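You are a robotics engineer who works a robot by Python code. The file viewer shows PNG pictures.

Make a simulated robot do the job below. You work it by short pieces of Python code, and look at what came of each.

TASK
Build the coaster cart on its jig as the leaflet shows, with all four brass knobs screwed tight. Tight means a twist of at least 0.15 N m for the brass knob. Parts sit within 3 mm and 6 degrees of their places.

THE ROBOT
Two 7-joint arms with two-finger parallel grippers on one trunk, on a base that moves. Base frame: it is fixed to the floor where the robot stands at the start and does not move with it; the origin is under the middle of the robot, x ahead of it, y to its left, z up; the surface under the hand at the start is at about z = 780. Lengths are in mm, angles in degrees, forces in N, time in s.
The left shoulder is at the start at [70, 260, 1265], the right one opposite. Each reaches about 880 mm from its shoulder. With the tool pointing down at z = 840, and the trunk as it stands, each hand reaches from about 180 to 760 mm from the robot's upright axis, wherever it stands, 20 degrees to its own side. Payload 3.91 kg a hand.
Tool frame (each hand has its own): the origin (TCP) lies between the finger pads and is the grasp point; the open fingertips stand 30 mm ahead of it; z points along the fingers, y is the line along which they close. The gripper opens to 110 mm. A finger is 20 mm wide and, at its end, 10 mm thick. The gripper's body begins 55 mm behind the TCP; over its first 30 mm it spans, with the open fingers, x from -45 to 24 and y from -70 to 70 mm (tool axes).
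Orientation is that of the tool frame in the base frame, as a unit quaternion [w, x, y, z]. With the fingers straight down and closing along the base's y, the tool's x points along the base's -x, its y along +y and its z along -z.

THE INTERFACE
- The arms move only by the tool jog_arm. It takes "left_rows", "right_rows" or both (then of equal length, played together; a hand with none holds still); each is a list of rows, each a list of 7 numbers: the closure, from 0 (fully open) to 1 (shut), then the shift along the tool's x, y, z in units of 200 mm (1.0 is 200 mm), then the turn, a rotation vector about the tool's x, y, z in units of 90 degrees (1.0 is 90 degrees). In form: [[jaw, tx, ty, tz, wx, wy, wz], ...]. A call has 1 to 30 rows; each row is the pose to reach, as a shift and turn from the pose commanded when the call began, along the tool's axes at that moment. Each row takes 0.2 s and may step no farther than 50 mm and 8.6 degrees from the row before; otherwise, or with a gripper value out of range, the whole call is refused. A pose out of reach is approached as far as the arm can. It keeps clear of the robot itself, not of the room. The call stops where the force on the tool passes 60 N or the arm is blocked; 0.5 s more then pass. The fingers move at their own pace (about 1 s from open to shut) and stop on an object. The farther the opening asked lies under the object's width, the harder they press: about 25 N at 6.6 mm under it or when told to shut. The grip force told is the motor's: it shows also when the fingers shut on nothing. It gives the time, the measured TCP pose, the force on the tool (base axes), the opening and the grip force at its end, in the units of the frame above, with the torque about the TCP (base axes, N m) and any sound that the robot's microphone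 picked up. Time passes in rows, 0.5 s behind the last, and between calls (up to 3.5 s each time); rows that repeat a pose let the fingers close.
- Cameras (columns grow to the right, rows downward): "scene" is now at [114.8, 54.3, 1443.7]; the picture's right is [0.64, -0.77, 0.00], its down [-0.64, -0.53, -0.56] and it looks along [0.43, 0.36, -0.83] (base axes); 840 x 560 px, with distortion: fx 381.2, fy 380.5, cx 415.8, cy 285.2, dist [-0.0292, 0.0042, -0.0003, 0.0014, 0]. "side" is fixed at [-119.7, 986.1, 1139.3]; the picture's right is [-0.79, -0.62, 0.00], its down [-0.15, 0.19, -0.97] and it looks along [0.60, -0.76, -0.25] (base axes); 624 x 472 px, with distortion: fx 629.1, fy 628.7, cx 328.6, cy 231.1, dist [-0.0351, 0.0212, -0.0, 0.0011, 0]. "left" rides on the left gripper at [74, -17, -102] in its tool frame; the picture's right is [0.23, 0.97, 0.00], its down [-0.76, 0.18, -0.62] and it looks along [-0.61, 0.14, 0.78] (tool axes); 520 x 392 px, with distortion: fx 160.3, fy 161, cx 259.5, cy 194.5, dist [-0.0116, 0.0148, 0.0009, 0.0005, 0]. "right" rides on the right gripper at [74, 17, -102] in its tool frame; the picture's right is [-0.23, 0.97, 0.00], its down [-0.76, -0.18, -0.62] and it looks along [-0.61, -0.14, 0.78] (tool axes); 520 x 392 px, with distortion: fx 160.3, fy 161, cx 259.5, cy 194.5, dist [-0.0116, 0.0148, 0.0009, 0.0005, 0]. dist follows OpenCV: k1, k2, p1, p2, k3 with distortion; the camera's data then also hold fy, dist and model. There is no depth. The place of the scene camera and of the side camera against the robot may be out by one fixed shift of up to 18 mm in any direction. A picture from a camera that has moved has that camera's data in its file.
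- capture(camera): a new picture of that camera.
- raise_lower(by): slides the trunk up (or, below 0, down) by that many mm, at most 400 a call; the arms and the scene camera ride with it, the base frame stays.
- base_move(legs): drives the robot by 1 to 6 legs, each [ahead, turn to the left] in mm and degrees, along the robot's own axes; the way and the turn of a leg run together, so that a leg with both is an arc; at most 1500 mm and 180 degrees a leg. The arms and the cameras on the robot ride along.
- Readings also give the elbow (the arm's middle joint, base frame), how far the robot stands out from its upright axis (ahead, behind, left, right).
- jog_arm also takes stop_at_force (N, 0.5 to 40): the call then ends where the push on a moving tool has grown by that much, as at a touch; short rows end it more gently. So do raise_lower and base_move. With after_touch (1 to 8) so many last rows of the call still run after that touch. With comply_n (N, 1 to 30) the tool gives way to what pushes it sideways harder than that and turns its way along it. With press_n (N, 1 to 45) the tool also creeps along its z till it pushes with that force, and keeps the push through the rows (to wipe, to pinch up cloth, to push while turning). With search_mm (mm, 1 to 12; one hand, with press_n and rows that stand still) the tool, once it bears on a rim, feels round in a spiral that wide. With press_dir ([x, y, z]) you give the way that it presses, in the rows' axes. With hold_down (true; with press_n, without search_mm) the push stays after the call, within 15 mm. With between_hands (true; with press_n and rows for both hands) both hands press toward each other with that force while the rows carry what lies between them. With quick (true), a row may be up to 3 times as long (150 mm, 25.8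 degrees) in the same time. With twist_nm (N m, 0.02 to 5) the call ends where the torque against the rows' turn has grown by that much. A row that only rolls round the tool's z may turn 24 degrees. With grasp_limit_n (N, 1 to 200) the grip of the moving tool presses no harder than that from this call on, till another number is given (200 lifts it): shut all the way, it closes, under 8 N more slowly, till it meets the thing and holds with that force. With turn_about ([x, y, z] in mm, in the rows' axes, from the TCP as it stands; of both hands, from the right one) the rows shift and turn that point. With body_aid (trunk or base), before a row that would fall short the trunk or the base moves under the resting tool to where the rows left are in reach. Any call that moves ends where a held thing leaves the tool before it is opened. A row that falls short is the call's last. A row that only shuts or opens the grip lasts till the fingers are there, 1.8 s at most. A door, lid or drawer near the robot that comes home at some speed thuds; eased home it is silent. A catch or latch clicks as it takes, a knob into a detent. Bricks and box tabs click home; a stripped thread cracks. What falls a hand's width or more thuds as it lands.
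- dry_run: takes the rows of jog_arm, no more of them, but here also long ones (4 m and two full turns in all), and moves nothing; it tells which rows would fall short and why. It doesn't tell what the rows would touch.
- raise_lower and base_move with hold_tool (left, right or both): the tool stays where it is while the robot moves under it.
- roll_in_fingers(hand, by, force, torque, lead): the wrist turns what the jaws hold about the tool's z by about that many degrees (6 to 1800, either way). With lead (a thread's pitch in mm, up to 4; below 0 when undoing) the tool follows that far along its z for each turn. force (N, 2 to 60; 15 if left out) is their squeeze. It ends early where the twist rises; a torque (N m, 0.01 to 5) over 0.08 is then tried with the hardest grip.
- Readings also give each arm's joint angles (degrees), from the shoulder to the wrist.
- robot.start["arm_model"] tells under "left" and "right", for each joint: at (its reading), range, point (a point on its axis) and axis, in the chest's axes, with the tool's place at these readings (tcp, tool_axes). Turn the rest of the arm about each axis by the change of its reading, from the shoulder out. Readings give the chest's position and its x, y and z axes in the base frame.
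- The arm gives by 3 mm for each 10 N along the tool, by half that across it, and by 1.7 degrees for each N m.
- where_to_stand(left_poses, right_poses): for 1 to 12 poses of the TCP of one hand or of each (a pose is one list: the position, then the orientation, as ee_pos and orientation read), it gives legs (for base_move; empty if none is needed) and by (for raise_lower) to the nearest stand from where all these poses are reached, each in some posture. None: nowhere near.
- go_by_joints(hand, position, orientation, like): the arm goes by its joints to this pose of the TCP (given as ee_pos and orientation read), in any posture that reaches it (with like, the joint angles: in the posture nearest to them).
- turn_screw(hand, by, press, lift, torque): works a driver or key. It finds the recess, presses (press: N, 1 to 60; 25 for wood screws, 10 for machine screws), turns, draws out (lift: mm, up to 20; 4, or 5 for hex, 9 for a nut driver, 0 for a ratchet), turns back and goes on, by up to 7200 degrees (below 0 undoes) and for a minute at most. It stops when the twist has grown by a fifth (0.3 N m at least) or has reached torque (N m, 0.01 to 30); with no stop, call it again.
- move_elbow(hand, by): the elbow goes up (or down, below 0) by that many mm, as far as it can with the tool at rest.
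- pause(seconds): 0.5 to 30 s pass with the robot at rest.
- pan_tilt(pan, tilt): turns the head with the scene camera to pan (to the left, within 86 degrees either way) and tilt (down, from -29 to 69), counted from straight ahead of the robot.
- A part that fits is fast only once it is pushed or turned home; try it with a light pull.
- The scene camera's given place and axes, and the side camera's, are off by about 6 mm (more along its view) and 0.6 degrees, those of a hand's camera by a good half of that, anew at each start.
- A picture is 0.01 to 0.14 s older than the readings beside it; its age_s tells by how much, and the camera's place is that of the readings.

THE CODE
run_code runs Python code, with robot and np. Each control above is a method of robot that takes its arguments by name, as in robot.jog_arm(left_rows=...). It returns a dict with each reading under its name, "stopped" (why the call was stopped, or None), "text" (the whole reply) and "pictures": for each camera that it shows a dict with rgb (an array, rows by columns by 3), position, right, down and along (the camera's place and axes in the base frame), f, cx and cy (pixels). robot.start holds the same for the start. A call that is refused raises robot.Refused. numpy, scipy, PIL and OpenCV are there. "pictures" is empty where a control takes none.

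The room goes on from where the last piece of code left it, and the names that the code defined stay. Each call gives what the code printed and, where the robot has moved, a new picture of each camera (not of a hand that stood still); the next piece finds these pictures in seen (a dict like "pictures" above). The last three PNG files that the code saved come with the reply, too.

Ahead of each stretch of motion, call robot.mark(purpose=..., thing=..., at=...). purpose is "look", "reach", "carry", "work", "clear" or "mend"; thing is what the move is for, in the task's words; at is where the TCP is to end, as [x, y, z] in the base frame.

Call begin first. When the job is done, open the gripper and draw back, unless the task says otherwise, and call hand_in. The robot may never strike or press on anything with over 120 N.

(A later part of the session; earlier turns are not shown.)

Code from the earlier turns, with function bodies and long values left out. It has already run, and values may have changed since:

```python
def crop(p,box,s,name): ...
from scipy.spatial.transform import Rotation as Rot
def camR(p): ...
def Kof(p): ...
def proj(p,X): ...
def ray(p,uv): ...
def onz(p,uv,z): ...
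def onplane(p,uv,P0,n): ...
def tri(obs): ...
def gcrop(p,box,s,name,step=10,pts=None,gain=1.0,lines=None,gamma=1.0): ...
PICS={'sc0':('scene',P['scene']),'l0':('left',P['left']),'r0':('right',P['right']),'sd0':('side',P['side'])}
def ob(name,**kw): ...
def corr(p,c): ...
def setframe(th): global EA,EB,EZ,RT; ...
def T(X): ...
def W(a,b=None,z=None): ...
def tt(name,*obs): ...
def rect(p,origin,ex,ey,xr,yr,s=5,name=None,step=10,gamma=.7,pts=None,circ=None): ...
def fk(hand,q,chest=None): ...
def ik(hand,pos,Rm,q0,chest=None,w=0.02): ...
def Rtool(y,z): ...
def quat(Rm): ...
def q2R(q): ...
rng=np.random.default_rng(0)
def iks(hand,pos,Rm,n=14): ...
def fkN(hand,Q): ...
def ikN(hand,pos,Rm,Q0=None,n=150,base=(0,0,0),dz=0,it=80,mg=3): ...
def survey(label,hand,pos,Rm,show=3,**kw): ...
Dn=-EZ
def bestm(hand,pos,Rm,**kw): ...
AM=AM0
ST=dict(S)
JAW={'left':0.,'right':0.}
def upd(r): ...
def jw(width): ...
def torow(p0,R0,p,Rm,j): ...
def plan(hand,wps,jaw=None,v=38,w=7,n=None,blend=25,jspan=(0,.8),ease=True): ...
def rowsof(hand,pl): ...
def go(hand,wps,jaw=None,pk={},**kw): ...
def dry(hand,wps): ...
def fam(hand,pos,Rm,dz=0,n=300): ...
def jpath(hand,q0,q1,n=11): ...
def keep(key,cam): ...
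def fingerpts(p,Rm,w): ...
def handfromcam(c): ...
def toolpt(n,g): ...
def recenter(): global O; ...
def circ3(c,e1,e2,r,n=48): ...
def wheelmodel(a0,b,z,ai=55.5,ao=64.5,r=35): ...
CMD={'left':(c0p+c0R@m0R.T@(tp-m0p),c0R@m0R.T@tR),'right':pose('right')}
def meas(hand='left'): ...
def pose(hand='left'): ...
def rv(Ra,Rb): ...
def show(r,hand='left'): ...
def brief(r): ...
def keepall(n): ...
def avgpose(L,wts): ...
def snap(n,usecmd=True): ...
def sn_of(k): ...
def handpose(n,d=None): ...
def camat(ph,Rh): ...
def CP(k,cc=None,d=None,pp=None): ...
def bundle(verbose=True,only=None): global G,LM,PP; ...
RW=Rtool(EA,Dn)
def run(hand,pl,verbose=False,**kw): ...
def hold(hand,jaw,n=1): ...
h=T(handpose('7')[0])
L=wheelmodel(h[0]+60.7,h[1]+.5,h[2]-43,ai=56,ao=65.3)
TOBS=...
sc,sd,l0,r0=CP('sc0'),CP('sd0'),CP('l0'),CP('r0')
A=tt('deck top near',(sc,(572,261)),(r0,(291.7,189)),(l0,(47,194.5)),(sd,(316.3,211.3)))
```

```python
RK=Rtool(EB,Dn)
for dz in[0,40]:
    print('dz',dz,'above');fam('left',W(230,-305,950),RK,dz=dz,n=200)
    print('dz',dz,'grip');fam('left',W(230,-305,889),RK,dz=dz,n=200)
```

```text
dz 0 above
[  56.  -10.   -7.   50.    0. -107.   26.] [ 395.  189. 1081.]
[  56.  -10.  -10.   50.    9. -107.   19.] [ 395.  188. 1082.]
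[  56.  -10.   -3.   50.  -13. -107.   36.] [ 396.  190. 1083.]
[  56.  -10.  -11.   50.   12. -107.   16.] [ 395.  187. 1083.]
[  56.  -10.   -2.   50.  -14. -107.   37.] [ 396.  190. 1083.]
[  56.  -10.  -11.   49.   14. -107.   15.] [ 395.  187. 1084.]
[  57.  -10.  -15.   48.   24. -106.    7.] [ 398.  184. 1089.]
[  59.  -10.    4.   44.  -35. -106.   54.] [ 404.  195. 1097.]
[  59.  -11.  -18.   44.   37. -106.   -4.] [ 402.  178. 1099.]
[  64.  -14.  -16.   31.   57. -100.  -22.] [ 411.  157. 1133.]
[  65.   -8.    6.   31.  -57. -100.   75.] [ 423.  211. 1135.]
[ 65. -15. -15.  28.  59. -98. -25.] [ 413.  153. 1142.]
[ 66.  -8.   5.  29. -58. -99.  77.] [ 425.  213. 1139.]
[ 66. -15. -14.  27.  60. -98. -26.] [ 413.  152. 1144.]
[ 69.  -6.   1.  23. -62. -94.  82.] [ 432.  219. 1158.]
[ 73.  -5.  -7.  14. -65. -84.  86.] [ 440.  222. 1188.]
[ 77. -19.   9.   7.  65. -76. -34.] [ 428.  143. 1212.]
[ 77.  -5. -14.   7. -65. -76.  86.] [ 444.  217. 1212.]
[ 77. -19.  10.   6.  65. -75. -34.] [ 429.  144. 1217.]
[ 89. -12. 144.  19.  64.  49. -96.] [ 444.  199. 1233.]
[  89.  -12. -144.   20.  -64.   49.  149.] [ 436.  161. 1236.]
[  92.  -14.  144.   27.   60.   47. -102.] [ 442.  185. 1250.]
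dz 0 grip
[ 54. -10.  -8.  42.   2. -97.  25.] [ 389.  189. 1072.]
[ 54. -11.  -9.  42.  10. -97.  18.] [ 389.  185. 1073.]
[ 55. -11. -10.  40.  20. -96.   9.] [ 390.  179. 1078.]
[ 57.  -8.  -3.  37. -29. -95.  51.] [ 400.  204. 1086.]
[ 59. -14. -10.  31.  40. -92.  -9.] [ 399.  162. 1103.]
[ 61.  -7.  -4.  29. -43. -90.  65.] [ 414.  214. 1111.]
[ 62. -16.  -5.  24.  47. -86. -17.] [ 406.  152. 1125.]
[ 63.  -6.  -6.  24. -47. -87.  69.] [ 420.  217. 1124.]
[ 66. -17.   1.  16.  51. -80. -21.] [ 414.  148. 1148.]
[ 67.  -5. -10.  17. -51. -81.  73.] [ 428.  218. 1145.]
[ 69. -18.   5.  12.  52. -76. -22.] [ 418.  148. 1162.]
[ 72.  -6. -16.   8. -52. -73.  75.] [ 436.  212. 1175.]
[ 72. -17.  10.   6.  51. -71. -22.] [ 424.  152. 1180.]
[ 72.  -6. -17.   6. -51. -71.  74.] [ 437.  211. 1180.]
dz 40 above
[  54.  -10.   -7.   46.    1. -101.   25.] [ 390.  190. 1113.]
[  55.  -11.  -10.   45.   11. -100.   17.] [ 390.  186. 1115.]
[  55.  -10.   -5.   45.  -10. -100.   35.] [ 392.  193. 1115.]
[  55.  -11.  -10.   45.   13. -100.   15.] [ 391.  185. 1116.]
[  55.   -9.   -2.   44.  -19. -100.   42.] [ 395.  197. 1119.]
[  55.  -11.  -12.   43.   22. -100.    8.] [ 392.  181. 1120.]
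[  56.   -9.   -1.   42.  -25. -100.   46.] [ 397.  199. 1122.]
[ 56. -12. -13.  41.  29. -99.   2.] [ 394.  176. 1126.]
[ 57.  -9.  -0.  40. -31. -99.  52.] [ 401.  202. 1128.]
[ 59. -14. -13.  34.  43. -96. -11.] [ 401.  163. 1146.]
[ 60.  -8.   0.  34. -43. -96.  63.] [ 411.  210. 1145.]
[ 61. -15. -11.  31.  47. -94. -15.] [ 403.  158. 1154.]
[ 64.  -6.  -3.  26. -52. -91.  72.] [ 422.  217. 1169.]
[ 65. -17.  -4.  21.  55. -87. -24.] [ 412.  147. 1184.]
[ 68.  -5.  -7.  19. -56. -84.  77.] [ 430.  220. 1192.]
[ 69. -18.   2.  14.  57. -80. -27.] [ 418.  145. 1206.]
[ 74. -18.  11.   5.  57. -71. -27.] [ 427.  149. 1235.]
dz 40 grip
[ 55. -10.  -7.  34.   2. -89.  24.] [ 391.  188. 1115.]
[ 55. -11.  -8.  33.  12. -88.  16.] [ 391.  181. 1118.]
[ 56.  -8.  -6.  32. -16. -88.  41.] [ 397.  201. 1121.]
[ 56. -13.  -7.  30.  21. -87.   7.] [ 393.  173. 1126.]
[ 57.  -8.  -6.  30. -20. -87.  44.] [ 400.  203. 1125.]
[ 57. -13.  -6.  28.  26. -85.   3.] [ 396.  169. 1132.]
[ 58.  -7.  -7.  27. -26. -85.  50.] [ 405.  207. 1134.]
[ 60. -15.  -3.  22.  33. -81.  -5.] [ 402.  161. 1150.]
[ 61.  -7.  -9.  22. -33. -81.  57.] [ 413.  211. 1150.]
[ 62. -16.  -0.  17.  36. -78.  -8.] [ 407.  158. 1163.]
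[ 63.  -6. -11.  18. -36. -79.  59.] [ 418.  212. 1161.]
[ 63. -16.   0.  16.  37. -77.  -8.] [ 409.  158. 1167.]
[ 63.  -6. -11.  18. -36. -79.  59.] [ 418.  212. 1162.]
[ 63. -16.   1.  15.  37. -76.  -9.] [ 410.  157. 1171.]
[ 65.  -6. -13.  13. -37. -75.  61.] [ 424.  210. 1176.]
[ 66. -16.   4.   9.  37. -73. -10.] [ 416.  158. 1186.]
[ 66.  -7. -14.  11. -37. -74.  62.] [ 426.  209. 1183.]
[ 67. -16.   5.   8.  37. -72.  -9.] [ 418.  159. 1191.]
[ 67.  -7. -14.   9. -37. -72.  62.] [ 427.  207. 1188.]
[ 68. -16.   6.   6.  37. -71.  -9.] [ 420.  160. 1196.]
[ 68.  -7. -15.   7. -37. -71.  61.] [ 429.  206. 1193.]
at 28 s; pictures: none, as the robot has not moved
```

```python
def jp(q0,q1,dz,n=13,hand='left'):
    for s in np.linspace(0,1,n):
        p,Rm,pts=fk(hand,np.array(q0)*(1-s)+np.array(q1)*s,[.5,0,1265+dz]);print(round(s,2),T(p).round(0),'z',RT@Rm[:,2],'y',RT@Rm[:,1],'wrist',T(pts[5]).round(0),'elbow',T(pts[3]).round(0))
qn=np.array(ST['left_joint angles'])
jp(qn,[55,-10,-7,47,1,-102,25],30)
print()
fam('left',W(-49,0,925),Rtool(EZ,EA),dz=30,n=100)
print()
jp([55,-10,-7,47,1,-102,25],[-35,15,-15,132,30,10,-80],30)
print()
jp([55,-10,-7,47,1,-102,25],[-35,15,-15,132,30,10,100],30)
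```

```text
0.0 [ -60.   60. 1001.] z [ 0. -0. -1.] y [1. 0. 0.] wrist [ -60.   60. 1191.] elbow [ -88.  217. 1440.]
0.08 [  33.   78. 1021.] z [ 0.32 -0.1  -0.94] y [0.93 0.2  0.3 ] wrist [ -29.   97. 1200.] elbow [-138.  272. 1415.]
0.17 [ 109.  120. 1051.] z [ 0.6  -0.09 -0.8 ] y [0.75 0.43 0.51] wrist [  -4.  137. 1202.] elbow [-182.  311. 1370.]
0.25 [ 161.  178. 1073.] z [ 0.77  0.01 -0.64] y [0.49 0.62 0.61] wrist [  15.  175. 1195.] elbow [-216.  333. 1309.]
0.33 [ 192.  237. 1076.] z [ 0.84  0.17 -0.52] y [0.22 0.77 0.6 ] wrist [  33.  205. 1174.] elbow [-234.  335. 1239.]
0.42 [ 209.  280. 1052.] z [ 0.82  0.32 -0.48] y [-0.02  0.85  0.53] wrist [  54.  219. 1143.] elbow [-235.  317. 1169.]
0.5 [ 221.  293. 1006.] z [ 0.74  0.43 -0.52] y [-0.21  0.88  0.42] wrist [  80.  212. 1105.] elbow [-219.  279. 1104.]
0.58 [235. 266. 950.] z [ 0.63  0.46 -0.63] y [-0.33  0.89  0.31] wrist [ 115.  180. 1069.] elbow [-190.  225. 1053.]
0.67 [253. 198. 899.] z [ 0.52  0.41 -0.75] y [-0.38  0.9   0.22] wrist [ 154.  121. 1042.] elbow [-152.  157. 1022.]
0.75 [270.  94. 869.] z [ 0.4   0.3  -0.87] y [-0.37  0.92  0.14] wrist [ 194.   37. 1034.] elbow [-112.   79. 1012.]
0.83 [278. -34. 868.] z [ 0.27  0.17 -0.95] y [-0.3   0.95  0.08] wrist [ 227.  -66. 1048.] elbow [ -77.   -4. 1025.]
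0.92 [ 269. -172.  898.] z [ 0.14  0.05 -0.99] y [-0.17  0.98  0.03] wrist [ 242. -182. 1086.] elbow [ -53.  -88. 1058.]
1.0 [ 234. -304.  954.] z [ 0.01 -0.01 -1.  ] y [-0.    1.   -0.01] wrist [ 232. -303. 1144.] elbow [ -46. -169. 1107.]

[-38.   3.   3. 123.  13.   4. -84.] [-139.  283.  979.]
[-38.  10.  -4. 123.  23.   3. -83.] [-136.  321.  983.]
[-38.  -1.   9. 123.   6.   4. -85.] [-137.  256.  977.]
[-33. -15.  26. 123. -16.   3. -88.] [-110.  176.  972.]
[-33.  27. -26. 123.  50.   1. -80.] [-95. 417. 992.]
[-32. -18.  29. 123. -20.   3. -89.] [-101.  161.  971.]
[-31.  30. -32. 122.  56.   1. -79.] [-79. 437. 995.]
[-31. -19.  32. 123. -23.   3. -89.] [-93. 150. 971.]
[-31.  31. -33. 122.  57.   1. -79.] [-77. 439. 995.]
[-31. -20.  33. 123. -24.   3. -89.] [-91. 148. 971.]
[-30.  31. -33. 122.  57.   1. -79.] [-76. 440. 995.]
[-26.  36. -42. 122.  66.  -0. -78.] [-50. 463. 998.]
[-22.  39. -50. 122.  73.  -1. -77.] [ -26.  479. 1001.]
[-17.  41. -59. 121.  80.  -2. -77.] [  -2.  491. 1003.]
[154. 144. 137. 122.  67.  -1. -78.] [-47. 465. 998.]
[162. 139. 123. 121.  79.  -2. -77.] [  -7.  488. 1002.]

0.0 [ 234. -304.  954.] z [ 0.01 -0.01 -1.  ] y [-0.    1.   -0.01] wrist [ 232. -303. 1144.] elbow [ -46. -169. 1107.]
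0.08 [ 243. -288.  912.] z [ 0.15 -0.07 -0.99] y [ 0.09  0.99 -0.05] wrist [ 215. -275. 1100.] elbow [ -68. -150. 1065.]
0.17 [ 247. -267.  878.] z [ 0.3  -0.1  -0.95] y [ 0.19  0.98 -0.04] wrist [ 191. -248. 1058.] elbow [ -95. -129. 1027.]
0.25 [ 244. -243.  853.] z [ 0.44 -0.12 -0.89] y [0.28 0.96 0.01] wrist [ 160. -221. 1022.] elbow [-127. -108.  994.]
0.33 [ 234. -217.  837.] z [ 0.57 -0.12 -0.81] y [0.35 0.93 0.11] wrist [ 125. -195.  991.] elbow [-164.  -85.  966.]
0.42 [ 217. -191.  830.] z [ 0.7  -0.11 -0.71] y [0.4  0.88 0.25] wrist [  85. -169.  965.] elbow [-204.  -61.  944.]
0.5 [ 194. -166.  834.] z [ 0.8  -0.11 -0.59] y [0.4  0.82 0.4 ] wrist [  42. -146.  946.] elbow [-247.  -37.  928.]
0.58 [ 164. -142.  846.] z [ 0.88 -0.1  -0.46] y [0.37 0.74 0.56] wrist [  -4. -123.  934.] elbow [-291.  -13.  919.]
0.67 [ 128. -120.  868.] z [ 0.94 -0.09 -0.32] y [0.3  0.65 0.7 ] wrist [ -51. -102.  928.] elbow [-336.   12.  917.]
0.75 [  88. -100.  897.] z [ 0.98 -0.09 -0.17] y [0.19 0.54 0.82] wrist [-98. -82. 929.] elbow [-381.   37.  923.]
0.83 [ 44. -82. 933.] z [ 1.   -0.09 -0.02] y [0.06 0.42 0.9 ] wrist [-145.  -64.  937.] elbow [-424.   61.  934.]
0.92 [ -2. -64. 975.] z [ 0.99 -0.09  0.13] y [-0.09  0.3   0.95] wrist [-190.  -47.  951.] elbow [-464.   84.  953.]
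1.0 [ -50.  -47. 1022.] z [ 0.96 -0.08  0.27] y [-0.25  0.18  0.95] wrist [-232.  -31.  971.] elbow [-502.  107.  977.]

0.0 [ 234. -304.  954.] z [ 0.01 -0.01 -1.  ] y [-0.    1.   -0.01] wrist [ 232. -303. 1144.] elbow [ -46. -169. 1107.]
0.08 [ 243. -288.  912.] z [ 0.15 -0.07 -0.99] y [-0.16  0.98 -0.09] wrist [ 215. -275. 1100.] elbow [ -68. -150. 1065.]
0.17 [ 247. -267.  878.] z [ 0.3  -0.1  -0.95] y [-0.3   0.93 -0.19] wrist [ 191. -248. 1058.] elbow [ -95. -129. 1027.]
0.25 [ 244. -243.  853.] z [ 0.44 -0.12 -0.89] y [-0.4   0.86 -0.31] wrist [ 160. -221. 1022.] elbow [-127. -108.  994.]
0.33 [ 234. -217.  837.] z [ 0.57 -0.12 -0.81] y [-0.46  0.77 -0.44] wrist [ 125. -195.  991.] elbow [-164.  -85.  966.]
0.42 [ 217. -191.  830.] z [ 0.7  -0.11 -0.71] y [-0.48  0.67 -0.57] wrist [  85. -169.  965.] elbow [-204.  -61.  944.]
0.5 [ 194. -166.  834.] z [ 0.8  -0.11 -0.59] y [-0.44  0.56 -0.7 ] wrist [  42. -146.  946.] elbow [-247.  -37.  928.]
0.58 [ 164. -142.  846.] z [ 0.88 -0.1  -0.46] y [-0.37  0.45 -0.81] wrist [  -4. -123.  934.] elbow [-291.  -13.  919.]
0.67 [ 128. -120.  868.] z [ 0.94 -0.09 -0.32] y [-0.27  0.33 -0.9 ] wrist [ -51. -102.  928.] elbow [-336.   12.  917.]
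0.75 [  88. -100.  897.] z [ 0.98 -0.09 -0.17] y [-0.15  0.21 -0.97] wrist [-98. -82. 929.] elbow [-381.   37.  923.]
0.83 [ 44. -82. 933.] z [ 1.   -0.09 -0.02] y [-0.01  0.09 -1.  ] wrist [-145.  -64.  937.] elbow [-424.   61.  934.]
0.92 [ -2. -64. 975.] z [ 0.99 -0.09  0.13] y [ 0.12 -0.05 -0.99] wrist [-190.  -47.  951.] elbow [-464.   84.  953.]
1.0 [ -50.  -47. 1022.] z [ 0.96 -0.08  0.27] y [ 0.25 -0.18 -0.95] wrist [-232.  -31.  971.] elbow [-502.  107.  977.]
at 28 s; pictures: none, as the robot has not moved
```

```python
def sweep(q0,q1,dz,n=15):
    Q=np.array(q0)[None]+np.linspace(0,1,n)[:,None]*(np.array(q1)-np.array(q0))[None]
    p,R,pts,_=fkN('left',Q);c=np.array([.5,0,1265+dz]);return T(p+c),R,T(pts+c)
def dev(p):
    d=p[-1]-p[0];t=np.clip((p-p[0])@d/(d@d),0,1);return np.linalg.norm(p-p[0]-t[:,None]*d,axis=1).max()
res=[]
for a,b,z in[(0,-100,1000),(-60,-100,1000),(40,-200,1000),(-40,-200,1000),(100,-280,980),(-60,0,1000)]:
  for tilt in[0,20,40,60]:
    t=np.radians(tilt);Rm=Rtool(EB,-EZ*np.cos(t)+EA*np.sin(t))
    Q,e,_=ikN('left',W(a,b,z),Rm,n=60,dz=30,it=50,mg=6)
    best=None
    for q in Q[(e<.5)&(Q[:,2]>-100)&(Q[:,1]<80)&(Q[:,2]<60)]:
        p,R,pts=sweep(qn,q,30);sc_=dev(p)
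        if best is None or sc_<best[0]: best=(sc_,q,p[:,0].max(),p[:,2].min(),np.linalg.norm(np.diff(p,axis=0),axis=1).sum())
    if best: print((a,b,z),tilt,round(best[0]),best[1].round(0),'max a',round(best[2]),'min z',round(best[3]),'len',round(best[4]))
```

```text
(100, -280, 980) 40 157 [  31.   12.  -43.  111.  -13. -104.   67.] max a 116 min z 906 len 586
(100, -280, 980) 60 144 [  60.   24.  -94.  113.   -1. -100.  102.] max a 103 min z 889 len 596
at 28 s; pictures: none, as the robot has not moved
```

```python
def famrange(pos,Rm,dz,n=150,mg=3):
    Q,e,pts=ikN('left',pos,Rm,n=n,dz=dz,it=60,mg=mg);ok=e<.5;Q=Q[ok];pts=pts[ok]
    if not len(Q): return 'none'
    sh=pts[:,1];el=pts[:,3];wr=pts[:,4];ax=wr-sh;ax/=np.linalg.norm(ax,axis=1)[:,None]
    v=el-sh;v-=ax*(v*ax).sum(1)[:,None];dn=-EZ-ax*(ax@-EZ)[:,None];dn/=np.linalg.norm(dn,axis=1)[:,None]
    lf=np.cross(ax,dn);sw=np.degrees(np.arctan2((v*lf).sum(1),(v*dn).sum(1)))
    k=(Q[:,1]<90)&(Q[:,2]<60)
    sw=sw[k];Q=Q[k]
    if not len(Q): return 'none'
    o=np.argsort(sw);sw=sw[o];Q=Q[o];br=np.where(np.diff(sw)>18)[0];st=np.r_[0,br+1];en=np.r_[br,len(sw)-1]
    return ' '.join(f'[{sw[i]:.0f}{Q[i].round(0).astype(int)}..{sw[j]:.0f}{Q[j].round(0).astype(int)}]' for i,j in zip(st,en))
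for dz in[0,40]:
  for tilt in[10,20,30]:
    t=np.radians(tilt);zt=-EZ*np.cos(t)+EA*np.sin(t);Rm=Rtool(EB,zt)
    for lift in[0,60]:
        print(dz,tilt,lift,famrange(W(230,-305,862+lift)-30*zt,Rm,dz))
```

```text
0 10 0 [-9[ 58 -20  -2  34  71 -76 -40]..15[ 60  -3 -18  36 -68 -80  95]] [47[ 70  -1 -49  27 -76 -50 114]..47[ 70  -1 -49  27 -76 -50 114]] [75[ 77  -1 -77  28 -75 -24 127]..124[  88   -2 -126   44  -58   14  158]]
0 10 60 [-10[  58   -9    5   47  -68 -103   84]..20[  55   -9  -30   52   60 -105  -18]] [85[ 84   1 -86  37 -81 -14 138]..127[  96    0 -127   52  -60   17  162]]
0 20 0 [-6[ 48 -20  -9  51  74 -72 -42]..20[ 53   0 -24  54 -69 -81 102]] [47[ 63   5 -50  49 -77 -58 124]..116[  88    4 -118   59  -58   -7  163]]
0 20 60 [-3[  50   -8   -2   63  -67 -101   86]..26[  52   -8  -38   59   75 -101  -26]] [81[ 81   8 -82  57 -80 -29 149]..122[  97    4 -122   66  -59   -1  169]]
0 30 0 [-7[ 40 -20 -13  64  71 -65 -39]..112[  86    6 -115   68  -58  -24  167]]
0 30 60 [10[ 47  -2 -16  71 -71 -94  98]..30[ 45  -2 -43  75  57 -95  -3]] [75[ 76  11 -77  68 -80 -44 153]..109[  91    8 -111   73  -65  -23  169]]
40 10 0 [-14[ 55 -20   2  32  61 -70 -32]..19[ 57  -2 -23  35 -58 -74  87]] [41[ 66  -1 -44  25 -66 -54 104]..125[  83   -5 -127   36  -56   15  155]]
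40 10 60 [-7[ 60 -20  -4  34  76 -78 -44]..12[ 51 -11 -23  52  49 -97 -11]] [49[ 72   0 -51  28 -80 -48 118]..49[ 73   0 -51  28 -80 -47 118]] [74[ 78   0 -76  30 -78 -24 129]..124[  91   -1 -125   47  -59   15  159]]
40 20 0 [-10[ 45 -20  -6  50  63 -68 -33]..98[  77    4 -102   50  -62  -19  149]] [120[  84    1 -123   54  -53   -5  163]..120[  84    1 -123   54  -53   -5  163]]
40 20 60 [-4[ 51 -20 -10  51  80 -74 -47]..17[ 44  -7 -30  66  44 -94  -1]] [51[ 67   5 -54  50 -81 -54 130]..120[  91    3 -122   62  -57   -4  166]]
40 30 0 [-11[ 37 -20 -10  61  60 -61 -31]..119[  84    3 -123   64  -51  -21  168]]
40 30 60 [-5[ 42 -20 -14  64  77 -67 -44]..31[ 52   5 -35  66 -72 -79 114]] [54[ 62   9 -57  64 -77 -62 135]..108[  87    7 -111   70  -62  -25  166]]
at 28 s; pictures: none, as the robot has not moved
```

```python
DZ=40
def leafdist(X):
    # distance of cart-frame points to the leaflet (a slanted sheet)
    P0=np.array([110,-125,783.]);u=np.array([28,422,0.]);v=np.array([147,-10,259.])
    lu,lv=np.linalg.norm(u),np.linalg.norm(v);u=u/lu;v=v/lv
    d=X-P0;s=np.clip(d@u,0,lu);t=np.clip(d@v,0,lv)
    return np.linalg.norm(d-s[...,None]*u-t[...,None]*v,axis=-1)
def clear(q0,q1,dz):
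    p,R,pts=sweep(q0,q1,dz);zt=R[:,:,2]@RT.T
    tip=p+30*zt
    ld=min(leafdist(tip).min()-30,leafdist(p-80*zt).min()-100,leafdist(pts[:,5]).min()-60,leafdist(pts[:,3]).min()-70)
    return ld,tip[:,2].min(),np.linalg.norm(np.diff(p,axis=0),axis=1).sum(),dev(p),np.degrees(sum(Rot.from_matrix(R[i].T@R[i+1]).magnitude() for i in range(len(R)-1)))
QA,e,_=ikN('left',W(230,-305,955),RK,n=100,dz=DZ);QA=QA[(e<.5)&(np.abs(QA[:,2])<30)&(QA[:,3]>30)];QA=QA[np.argsort(QA[:,4])][::4]
qn=np.array(ST['left_joint angles'])
res=[]
for a,b,z in[(40,-200,1000),(100,-220,1000),(150,-270,990),(80,-260,1000),(40,-120,1010),(190,-290,980)]:
  for tilt in[0,15,30]:
    for yaw in[0,-30]:
      t=np.radians(tilt);Rm=Rot.from_euler('z',yaw,degrees=True).as_matrix()@Rtool(EB,-EZ*np.cos(t)+EA*np.sin(t))
      Q,e,_=ikN('left',W(a,b,z),Rm,n=40,dz=DZ,it=45,mg=6)
      for q in Q[(e<.5)&(Q[:,1]<80)&(Q[:,2]<60)][:8]:
        c1=clear(qn,q,DZ)
        if c1[0]<25 or c1[1]<935: continue
        for qa in QA:
            c2=clear(q,qa,DZ)
            if c2[0]<25 or c2[1]<915: continue
            res.append((c1[2]+c2[2]+c1[4]+c2[4],(a,b,z),tilt,yaw,q,qa,c1,c2))
res.sort(key=lambda x:x[0]);print(len(res))
for x in res[:8]: print(round(x[0]),x[1:4],x[4].round(0),x[5].round(0),np.round(x[6]),np.round(x[7]))
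```

```text
0
at 28 s; pictures: none, as the robot has not moved
```

```python
print(QA.round(0))
for a,b,z,tilt,yaw in[(40,-200,1000,0,0),(100,-220,1000,15,0),(150,-270,990,15,0),(150,-270,990,30,0),(190,-290,980,30,0),(-20,-100,1010,0,-40)]:
    t=np.radians(tilt);Rm=Rot.from_euler('z',yaw,degrees=True).as_matrix()@Rtool(EB,-EZ*np.cos(t)+EA*np.sin(t))
    Q,e,_=ikN('left',W(a,b,z),Rm,n=60,dz=DZ,it=45,mg=4);Q=Q[(e<.5)&(Q[:,1]<80)&(Q[:,2]<60)];Q=Q[np.argsort(Q[:,2])]
    print((a,b,z,tilt,yaw),len(Q))
    for q in Q[::max(1,len(Q)//4)]:
        c2=max((clear(q,qa,DZ) for qa in QA),key=lambda c:c[1]-c[3])
        print('  ',q.round(0),np.round(clear(qn,q,DZ)),np.round(c2))
```

```text
[[  58.   -9.    1.   40.  -35.  -99.   55.]
 [  56.  -10.   -2.   44.  -20. -101.   43.]
 [  55.  -10.   -9.   46.    7. -101.   20.]
 [  55.  -11.  -10.   46.   13. -101.   15.]]
(40, -200, 1000, 0, 0) 6
   [ 115.   13. -143.  112.  -39.    8. -166.] [118. 900. 598. 143. 282.] [  72.  925. 1016.  393.  373.]
   [ 115.   13. -143.  112.  -39.    8. -166.] [118. 900. 597. 142. 282.] [  72.  925. 1016.  393.  373.]
   [ 112.   17. -136.  111.  -47.    7. -168.] [118. 897. 575. 126. 280.] [ 72. 925. 962. 371. 373.]
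   [ 112.   17. -136.  111.  -47.    7. -168.] [118. 897. 574. 126. 280.] [ 72. 925. 960. 370. 373.]
   [ 111.   17. -135.  111.  -48.    6. -168.] [118. 897. 572. 125. 280.] [ 72. 925. 955. 368. 373.]
   [ 111.   17. -135.  111.  -48.    6. -168.] [118. 897. 572. 125. 280.] [ 72. 925. 955. 368. 373.]
(100, -220, 1000, 15, 0) 4
   [ 110.   13. -135.  106.  -50.   -6. -168.] [ 93. 872. 637. 149. 284.] [ 72. 925. 882. 354. 375.]
   [ 110.   13. -135.  106.  -50.   -6. -168.] [ 93. 872. 637. 148. 284.] [ 72. 925. 881. 354. 375.]
   [ 110.   13. -135.  106.  -50.   -6. -168.] [ 93. 872. 637. 148. 284.] [ 72. 925. 881. 354. 375.]
   [ 110.   13. -135.  106.  -50.   -6. -168.] [ 93. 872. 637. 148. 284.] [ 72. 925. 881. 354. 375.]
(150, -270, 990, 15, 0) 0
(150, -270, 990, 30, 0) 19
   [ 109.    1. -143.   98.  -45.  -16. -162.] [ 93. 831. 762. 199. 290.] [ 72. 925. 859. 357. 376.]
   [  49.   13.  -67.   94.   72. -111.    5.] [-28. 921. 724. 237. 152.] [ 48. 925. 183.  70.  38.]
   [  33.    6.  -34.  100.    7. -104.   39.] [-28. 908. 648. 201. 130.] [ 49. 925. 123.  32.  32.]
   [  31.   -2.  -17.   99.  -31. -105.   59.] [-29. 893. 659. 196. 123.] [ 67. 925.  96.   6.  30.]
   [  32.   -9.   -3.   96.  -60. -108.   74.] [-29. 881. 697. 201. 121.] [ 71. 925.  94.   1.  30.]
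(190, -290, 980, 30, 0) 16
   [ 84.  13. -96.  79. -75. -34. 168.] [ -8. 799. 780. 180. 128.] [ 72. 925. 417. 183.  74.]
   [ 81.  13. -91.  78. -78. -38. 166.] [-13. 800. 784. 183. 126.] [ 72. 925. 381. 167.  68.]
   [ 80.  13. -89.  78. -79. -39. 165.] [-14. 800. 785. 183. 125.] [ 72. 925. 372. 163.  67.]
   [ 42.   4. -46.  85.  48. -99.   8.] [-50. 899. 774. 253. 147.] [ 53. 925.  94.  36.  32.]
(-20, -100, 1010, 0, -40) 14
   [ 117.   30. -141.  131.  -48.   -4.  152.] [166. 922. 488. 115. 129.] [  72.  925. 1044.  375.  177.]
   [ 114.   33. -136.  131.  -53.   -4.  152.] [166. 922. 470. 105. 124.] [  72.  925. 1013.  364.  172.]
   [  99.   41. -110.  131.  -75.   -4.  152.] [166. 921. 416.  83. 104.] [ 72. 925. 881. 308. 154.]
   [  96.   42. -106.  131.  -78.   -4.  152.] [166. 921. 411.  81. 101.] [ 70. 925. 860. 298. 151.]
   [  95.   42. -104.  131.  -79.   -4.  152.] [166. 921. 410.  80. 101.] [ 70. 925. 854. 295. 150.]
at 28 s; pictures: none, as the robot has not moved
```

```python
def batchclear(q0,Q1,dz,n=11):
    N=len(Q1);s=np.linspace(0,1,n)
    Q=(q0[None,None]+s[None,:,None]*(Q1-q0)[:,None]).reshape(-1,7)
    p,R,pts,_=fkN('left',Q);c=np.array([.5,0,1265+dz]);p=T(p+c);pts=T(pts+c);zt=R[:,:,2]@RT.T;tip=p+30*zt
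    ld=np.minimum.reduce([leafdist(tip)-30,leafdist(p-80*zt)-100,leafdist(pts[:,5])-60,leafdist(pts[:,3])-70]).reshape(N,n).min(1)
    low=np.minimum(tip[:,2]-15,(p-80*zt)[:,2]-80).reshape(N,n).min(1)
    p=p.reshape(N,n,3);R=R.reshape(N,n,3,3)
    L=np.linalg.norm(np.diff(p,axis=1),axis=2).sum(1)
    ang=np.degrees(Rot.from_matrix((R[:,:-1].transpose(0,1,3,2)@R[:,1:]).reshape(-1,3,3)).magnitude()).reshape(N,n-1).sum(1)
    d=p[:,-1]-p[:,0];t=np.clip(((p-p[:,:1])*d[:,None]).sum(2)/(d*d).sum(1)[:,None],0,1);dv=np.linalg.norm(p-p[:,:1]-t[...,None]*d[:,None],axis=2).max(1)
    return ld,low,L,ang,dv,p[:,-1],R[:,-1]
lo=np.array([-40,-12,-70,40,-70,-105,-40]);hi=np.array([75,45,30,135,70,0,150]);goal=np.array([230,-305,955])
def cost(Q1):
    ld,low,L,ang,dv,pe,Re=batchclear(qn,Q1,DZ)
    a2=np.degrees(Rot.from_matrix(Re@RK.T).magnitude())
    c=L+np.linalg.norm(pe-goal,axis=1)+2*(ang+a2)+10*np.maximum(0,40-ld)+10*np.maximum(0,945-low)+10*np.maximum(0,dv-150)
    return c,(ld,low,L,ang,dv,pe,Re,a2)
Q1=rng.uniform(lo,hi,(4000,7))
for it in range(12):
    c,inf=cost(Q1);o=np.argsort(c)[:120];E=Q1[o]
    Q1=np.clip(np.vstack([E,E[rng.integers(0,120,1500)]+rng.normal(0,1,(1500,7))*(E.std(0)*.5+.3)]),lo,hi)
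c,inf=cost(Q1);i=np.argmin(c);qv=Q1[i];print(c[i],qv.round(0),[np.round(x[i],2) for x in inf])
jp(qn,qv,DZ,9)
```

```text
745.1402036261561 [-22.  45.  30. 135. -70. -16.  67.] [np.float64(171.97), np.float64(951.19), np.float64(73.73), np.float64(63.7), np.float64(14.48), array([-25.59,  10.97, 985.72]), array([[-0.53,  0.57,  0.62],
       [ 0.37,  0.82, -0.43],
       [-0.76, -0.  , -0.65]]), np.float64(68.22)]
0.0 [ -60.   60. 1011.] z [ 0. -0. -1.] y [1. 0. 0.] wrist [ -60.   60. 1201.] elbow [ -88.  217. 1450.]
0.12 [ -53.   60. 1011.] z [ 0.06 -0.1  -0.99] y [0.99 0.09 0.05] wrist [ -64.   79. 1200.] elbow [-123.  264. 1419.]
0.25 [ -47.   59. 1010.] z [ 0.12 -0.19 -0.97] y [0.98 0.18 0.09] wrist [ -70.   95. 1195.] elbow [-161.  300. 1379.]
0.38 [ -42.   57. 1008.] z [ 0.19 -0.28 -0.94] y [0.96 0.27 0.11] wrist [ -78.  109. 1187.] elbow [-199.  326. 1331.]
0.5 [ -37.   53. 1005.] z [ 0.26 -0.35 -0.9 ] y [0.92 0.36 0.12] wrist [ -86.  120. 1176.] elbow [-236.  339. 1279.]
0.62 [ -33.   47. 1002.] z [ 0.32 -0.42 -0.85] y [0.89 0.45 0.12] wrist [ -95.  127. 1163.] elbow [-270.  339. 1222.]
0.75 [-30.  39. 997.] z [ 0.39 -0.48 -0.79] y [0.84 0.53 0.09] wrist [-104.  129. 1147.] elbow [-300.  325. 1165.]
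0.88 [-28.  27. 991.] z [ 0.45 -0.53 -0.72] y [0.8  0.6  0.06] wrist [-113.  127. 1129.] elbow [-325.  300. 1109.]
1.0 [-26.  11. 986.] z [ 0.5  -0.57 -0.65] y [ 0.75  0.66 -0.  ] wrist [-121.  119. 1109.] elbow [-344.  262. 1057.]
at 28 s; pictures: none, as the robot has not moved
```

```python
def follow(hand,q,poses,dz,pr=True):
    rg=np.array(AM[hand]['range']);mid=rg.mean(1);half=(rg[:,1]-rg[:,0])/2;q=np.array(q,float);out=[]
    for p,Rm in poses:
        for k in range(3):
            u=(q-mid)/half;q=q-4*u**5
            Q,e,pts=ikN(hand,p,Rm,Q0=q,dz=dz,it=8,mg=1);q=Q[0]
        out.append(q)
        if pr: print(T(p).round(0),q.round(0),'err',e[0].round(1),'elbow',T(pts[0,3]).round(0),'wrist',T(pts[0,5]).round(0))
    return out
def tiltR(tilt,yaw=0,ys=1):
    t=np.radians(tilt);return Rot.from_euler('z',yaw,degrees=True).as_matrix()@Rtool(ys*EB,-EZ*np.cos(t)+EA*np.sin(t))
pv,Rv,_=fk('left',qv,[.5,0,1265+DZ])
sv=CMD['left'];CMD['left']=(pv,Rv)
pl=plan('left',[(W(130,-235,975),tiltR(42,-30)),(W(230,-305,950),RK)],v=38,w=7,blend=30)
CMD['left']=sv
_=follow('left',qv,[x[:2] for x in pl],DZ)
CMD['right']=meas('right');print(CMD['right'][0])
RR=Rot.from_euler('z',-25,degrees=True).as_matrix()@CMD['right'][1]
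plr=plan('right',[(np.array([380,-240,1000.]),RR)])
print(robot.dry_run(right_rows=rowsof('right',plr))['text'])
_=follow('right',ST['right_joint angles'],[x[:2] for x in plr],-100)
```

```text
[-17.  -3. 985.] [-19.  47.  24. 135. -68. -19.  70.] err 0.0 elbow [-327.  264. 1060.] wrist [-113.  103. 1110.]
[  0. -30. 984.] [-11.  48.  14. 135. -67. -26.  76.] err 0.0 elbow [-291.  259. 1059.] wrist [ -99.   71. 1111.]
[ 20. -62. 983.] [ -0.  49.   2. 135. -67. -34.  83.] err 0.0 elbow [-247.  244. 1055.] wrist [ -81.   34. 1112.]
[ 40. -93. 981.] [ 10.  47. -10. 132. -69. -41.  89.] err 0.0 elbow [-203.  221. 1052.] wrist [ -63.   -3. 1113.]
[  60. -125.  980.] [ 20.  44. -19. 129. -72. -47.  96.] err 0.0 elbow [-163.  192. 1051.] wrist [ -45.  -40. 1113.]
[  80. -156.  978.] [ 28.  40. -28. 125. -75. -51. 102.] err 0.0 elbow [-128.  160. 1053.] wrist [ -27.  -78. 1114.]
[ 100. -188.  977.] [ 35.  35. -34. 119. -76. -55. 106.] err 0.0 elbow [ -98.  126. 1058.] wrist [  -8. -115. 1115.]
[ 120. -218.  976.] [ 40.  31. -39. 113. -77. -58. 110.] err 0.0 elbow [ -73.   92. 1065.] wrist [  11. -152. 1116.]
[ 136. -239.  973.] [ 46.  27. -44. 106. -81. -58. 117.] err 0.0 elbow [ -49.   61. 1081.] wrist [  32. -181. 1121.]
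[ 150. -249.  970.] [ 55.  26. -55.  98. -82. -52. 128.] err 0.0 elbow [ -18.   44. 1121.] wrist [  56. -202. 1128.]
[ 164. -258.  967.] [ 63.  24. -62.  90. -82. -45. 134.] err 0.0 elbow [   2.   22. 1153.] wrist [  82. -221. 1134.]
[ 177. -268.  963.] [ 68.  20. -67.  80. -82. -39. 136.] err 0.0 elbow [  14.   -5. 1177.] wrist [ 110. -240. 1139.]
[ 190. -277.  960.] [ 71.  16. -70.  68. -83. -33. 136.] err 0.0 elbow [  21.  -38. 1197.] wrist [ 139. -258. 1142.]
[ 204. -287.  957.] [ 75.  10. -72.  52. -82. -27. 133.] err 0.0 elbow [  22.  -78. 1215.] wrist [ 169. -275. 1143.]
[ 217. -296.  953.] [ 79.  -0. -76.  26. -81. -20. 123.] err 0.0 elbow [  12. -144. 1240.] wrist [ 200. -291. 1142.]
[ 226. -302.  951.] [  85.  -11. -135.   19.  -65.   38.  144.] err 0.0 elbow [ -11. -202. 1253.] wrist [ 221. -301. 1141.]
[ 230. -305.  950.] [  87.  -11. -146.   23.  -56.   47.  155.] err 1.9 elbow [  -9. -200. 1258.] wrist [ 228. -304. 1140.]
[452.1  63.1 999.9]
every row is in reach
[ -25. -320. 1000.] [ 115.   -7. -103.   95.  -72.   23. -166.] err 0.0 elbow [-117. -538. 1315.] wrist [ -25. -320. 1190.]
[ -38. -346. 1000.] [ 116.   -3. -104.  101.  -70.   23. -162.] err 0.0 elbow [-123. -565. 1324.] wrist [ -38. -345. 1190.]
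[ -54. -376. 1000.] [ 117.    2. -105.  108.  -68.   21. -157.] err 0.0 elbow [-131. -595. 1331.] wrist [ -54. -375. 1190.]
[ -69. -405. 1000.] [ 118.    7. -106.  114.  -67.   20. -153.] err 0.0 elbow [-141. -625. 1336.] wrist [ -69. -405. 1190.]
[ -84. -435. 1000.] [ 119.   11. -107.  120.  -67.   19. -150.] err 0.0 elbow [-153. -654. 1340.] wrist [ -84. -435. 1190.]
[-100. -465. 1000.] [ 120.   16. -108.  125.  -66.   19. -148.] err 0.0 elbow [-167. -683. 1342.] wrist [-100. -465. 1190.]
[-115. -495. 1000.] [ 121.   21. -109.  129.  -67.   18. -146.] err 0.0 elbow [-184. -712. 1343.] wrist [-115. -495. 1190.]
[-131. -525. 1000.] [ 122.   26. -110.  133.  -67.   17. -145.] err 0.0 elbow [-204. -741. 1342.] wrist [-130. -525. 1190.]
[-146. -555. 1000.] [ 123.   32. -111.  136.  -68.   17. -145.] err 0.0 elbow [-227. -769. 1339.] wrist [-146. -555. 1190.]
[-156. -575. 1000.] [ 124.   35. -112.  138.  -69.   17. -145.] err 0.0 elbow [-244. -786. 1336.] wrist [-156. -575. 1190.]
[-160. -584. 1000.] [ 124.   37. -113.  139.  -69.   17. -145.] err 0.0 elbow [-252. -794. 1334.] wrist [-160. -584. 1190.]
at 28 s; pictures: scene, side
```

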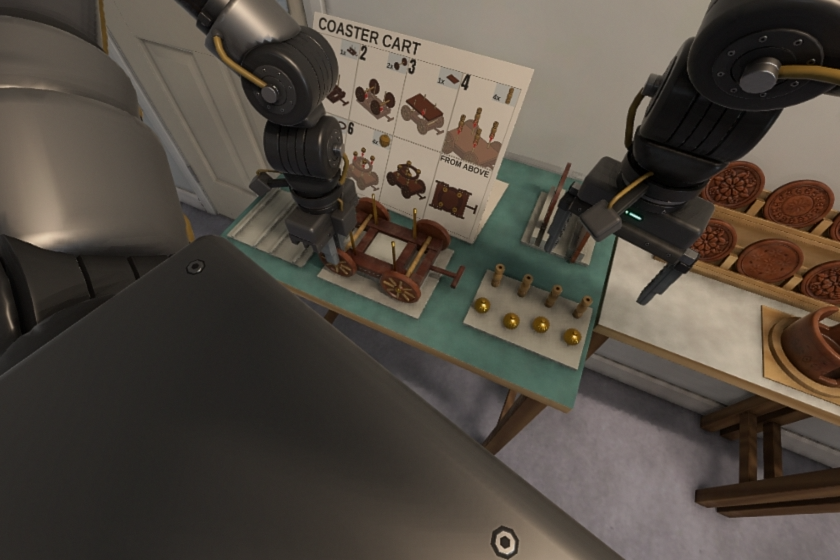

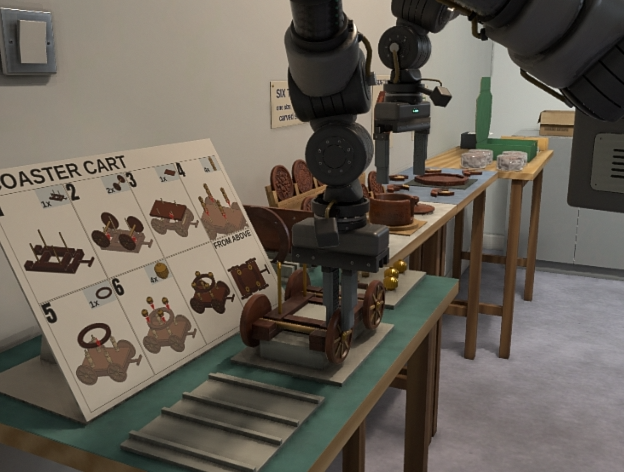

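```python
lo=np.array([-50,-15,-90,40,-76,-108,-40]);hi=np.array([85,60,50,138,76,10,150])
QA,e,_=ikN('left',W(230,-305,955),RK,n=200,dz=DZ);QA=QA[(e<.5)&(np.abs(QA[:,2])<30)&(QA[:,3]>34)];QA=QA[np.argsort(QA[:,4])]
qa=QA[np.argmin(np.abs(QA[:,4]+25))];print(qa.round(0))
def cost(Q1):
    A=batchclear(qn,Q1,DZ);B=batchclear(qa,Q1,DZ)
    c=A[2]+B[2]+2*(A[3]+B[3])+10*np.maximum(0,40-np.minimum(A[0],B[0]))+10*np.maximum(0,940-A[1])+10*np.maximum(0,908-B[1])+10*np.maximum(0,np.maximum(A[4],B[4])-120)
    return c,(A[:5],B[:5])
Q1=rng.uniform(lo,hi,(4000,7))
for it in range(22):
    c,inf=cost(Q1);o=np.argsort(c)[:120];E=Q1[o]
    Q1=np.clip(np.vstack([E,E[rng.integers(0,120,1200)]+rng.normal(0,1,(1200,7))*(E.std(0)*.5+.3)]),lo,hi)
c,inf=cost(Q1);i=np.argmin(c);qv=Q1[i];print(c[i],qv.round(0),[np.round([x[i] for x in y]) for y in inf])
jp(qn,qv,DZ,7);jp(qv,qa,DZ,9)
```

```text
[  56.   -9.   -2.   44.  -21. -101.   43.]
864.1868781624141 [  7.  -9.  15. 138. -68. -90.  20.] [array([ 99., 947., 312.,  78.,  74.]), array([ 40., 908., 250.,  74.,  12.])]
0.0 [ -60.   60. 1011.] z [ 0. -0. -1.] y [1. 0. 0.] wrist [ -60.   60. 1201.] elbow [ -88.  217. 1450.]
0.17 [ -23.   73. 1009.] z [ 0.3  -0.14 -0.94] y [0.95 0.14 0.28] wrist [ -80.  100. 1188.] elbow [-172.  308. 1371.]
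0.33 [   3.   75. 1002.] z [ 0.54 -0.18 -0.82] y [0.82 0.31 0.48] wrist [-100.  109. 1158.] elbow [-247.  339. 1252.]
0.5 [ 22.  58. 990.] z [ 0.7  -0.14 -0.69] y [0.67 0.47 0.58] wrist [-112.   86. 1122.] elbow [-296.  303. 1120.]
0.67 [ 36.  14. 981.] z [ 0.78 -0.09 -0.61] y [0.53 0.61 0.59] wrist [-113.   32. 1098.] elbow [-312.  207. 1006.]
0.83 [ 47. -57. 987.] z [ 0.81 -0.07 -0.59] y [0.46 0.71 0.54] wrist [-105.  -44. 1098.] elbow [-303.   67.  939.]
1.0 [  51. -149. 1018.] z [ 0.79 -0.11 -0.6 ] y [0.45 0.77 0.46] wrist [ -99. -129. 1133.] elbow [-284.  -91.  936.]
0.0 [  51. -149. 1018.] z [ 0.79 -0.11 -0.6 ] y [0.45 0.77 0.46] wrist [ -99. -129. 1133.] elbow [-284.  -91.  936.]
0.12 [  93. -176. 1002.] z [ 0.72 -0.15 -0.68] y [0.47 0.83 0.3 ] wrist [ -42. -146. 1131.] elbow [-246. -102.  946.]
0.25 [ 131. -204.  987.] z [ 0.63 -0.19 -0.75] y [0.46 0.87 0.17] wrist [  11. -168. 1130.] elbow [-210. -112.  960.]
0.38 [ 162. -232.  975.] z [ 0.53 -0.21 -0.82] y [0.43 0.9  0.05] wrist [  61. -193. 1131.] elbow [-175. -123.  979.]
0.5 [ 186. -258.  966.] z [ 0.43 -0.21 -0.88] y [ 0.38  0.92 -0.03] wrist [ 105. -219. 1133.] elbow [-143. -132. 1001.]
0.62 [ 205. -280.  959.] z [ 0.32 -0.18 -0.93] y [ 0.31  0.95 -0.08] wrist [ 144. -245. 1135.] elbow [-113. -141. 1026.]
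0.75 [ 218. -296.  954.] z [ 0.21 -0.14 -0.97] y [ 0.22  0.97 -0.09] wrist [ 178. -269. 1138.] elbow [ -86. -149. 1055.]
0.88 [ 226. -304.  953.] z [ 0.1  -0.08 -0.99] y [ 0.11  0.99 -0.06] wrist [ 207. -290. 1141.] elbow [ -62. -157. 1086.]
1.0 [ 230. -305.  955.] z [ 0. -0. -1.] y [0. 1. 0.] wrist [ 230. -305. 1145.] elbow [ -42. -164. 1120.]
at 28 s; pictures: none, as the robot has not moved
```

```python
robot.mark(purpose='clear',thing='second axle with wheels',at=list(W(-60,60,1011)))
plr=plan('right',[(np.array([400,-210,1000.]),Rot.from_euler('z',-20,degrees=True).as_matrix()@CMD['right'][1])],v=42)
pll=hold('left',jw(26),len(plr))
r=upd(robot.jog_arm(left_rows=rowsof('left',pll),right_rows=rowsof('right',plr)));JAW['left']=jw(26);CMD['right']=plr[-1][:2];show(r);show(r,'right')
r=upd(robot.raise_lower(by=140));CMD['left']=(CMD['left'][0]+140*EZ,CMD['left'][1]);CMD['right']=(CMD['right'][0]+140*EZ,CMD['right'][1]);show(r)
```

```text
stop None | T [-60.35  60.83 870.4 ] w 26.0 gf 0.0 F [-0.22  0.78  0.3 ] M [ 0.01 -0.02  0.  ] q [-45.5, 127.9, 10.5, 137.9, -42.9, -9.0, 77.0] chest z 1164.4 t 30.4
   cmd [-61.35  59.23 871.03] meas-cmd [ 1.    1.6  -0.63] [-0.07  0.09  0.06]
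stop None | T [-135.27 -560.06 1000.2 ] w 109.9 gf 0.0 F [-0.77 -0.63  0.7 ] M [-0.01 -0.03  0.  ] q [120.2, 33.0, -108.0, 134.0, -71.6, 17.2, -150.4] chest z 1164.4 t 30.4
   cmd [-133.89 -559.47 1000.  ] meas-cmd [-1.38 -0.59  0.2 ] [ 0.11 -0.32  0.42]
stop None | T [ -59.16   60.23 1011.  ] w 26.0 gf 0.1 F [-0.01  1.24 -0.3 ] M [-0.01  0.01  0.03] q [-45.1, 127.9, 10.4, 138.0, -43.1, -8.8, 77.0] chest z 1302.9 t 32.7
   cmd [ -61.35   59.23 1011.03] meas-cmd [ 2.19  1.   -0.03] [-0.07  0.09  0.06]
at 33 s; pictures: scene, right, left, side
```

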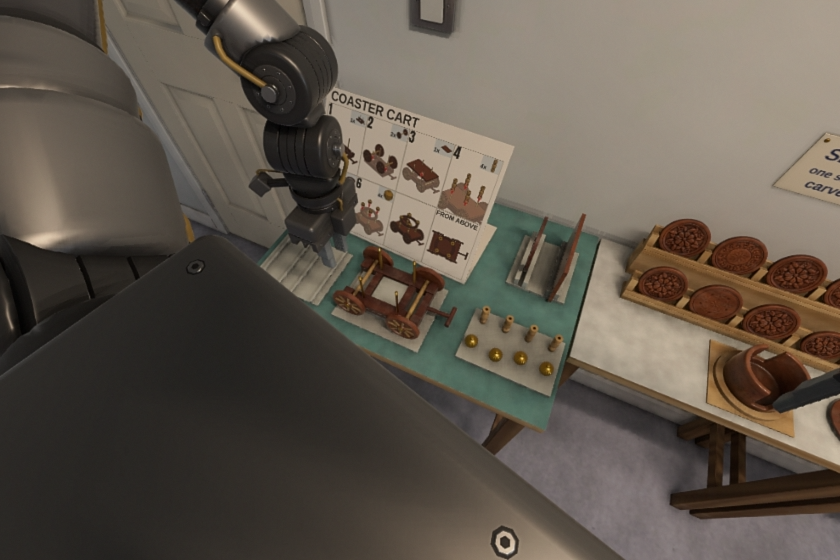

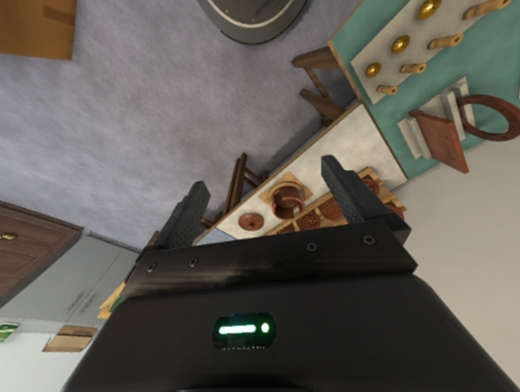

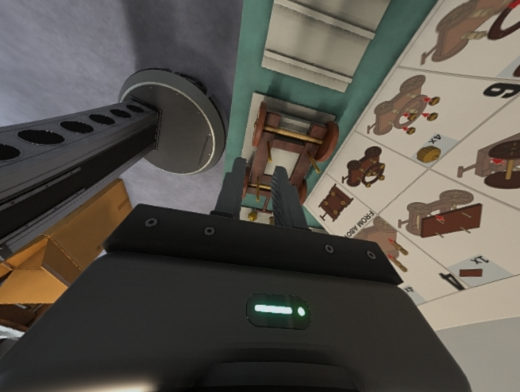

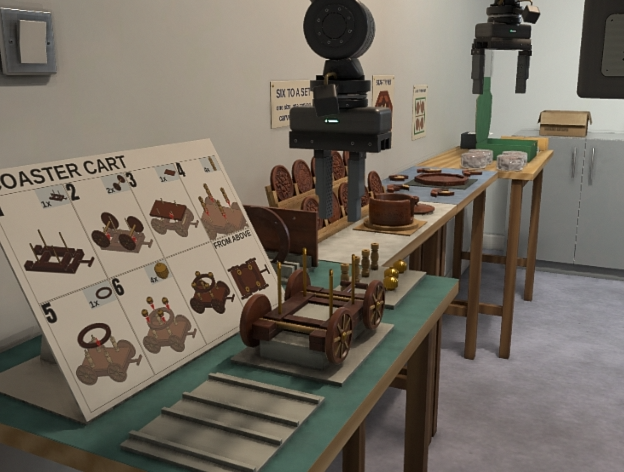

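```python
snap(9);PICS['r9']=('right',seen['right'])
gcrop(seen['left'],(380,150,520,300),8,'a.png',step=0,gamma=.8)
gcrop(seen['right'],(385,65,520,185),9,'b.png',gamma=.7)
gcrop(seen['scene'],(495,200,605,315),9,'c.png',gamma=.7)
```

```text
ee,cam,fk - cmd: [[2.2, 1.0, -0.0], [2.7, 2.6, -0.1], [0.4, 1.3, -1.0]] [[-0.07, 0.09, 0.06], [-0.15, 0.05, 0.24], [-0.01, -0.02, 0.05]]
at 33 s; pictures: a.png, b.png, c.png
```

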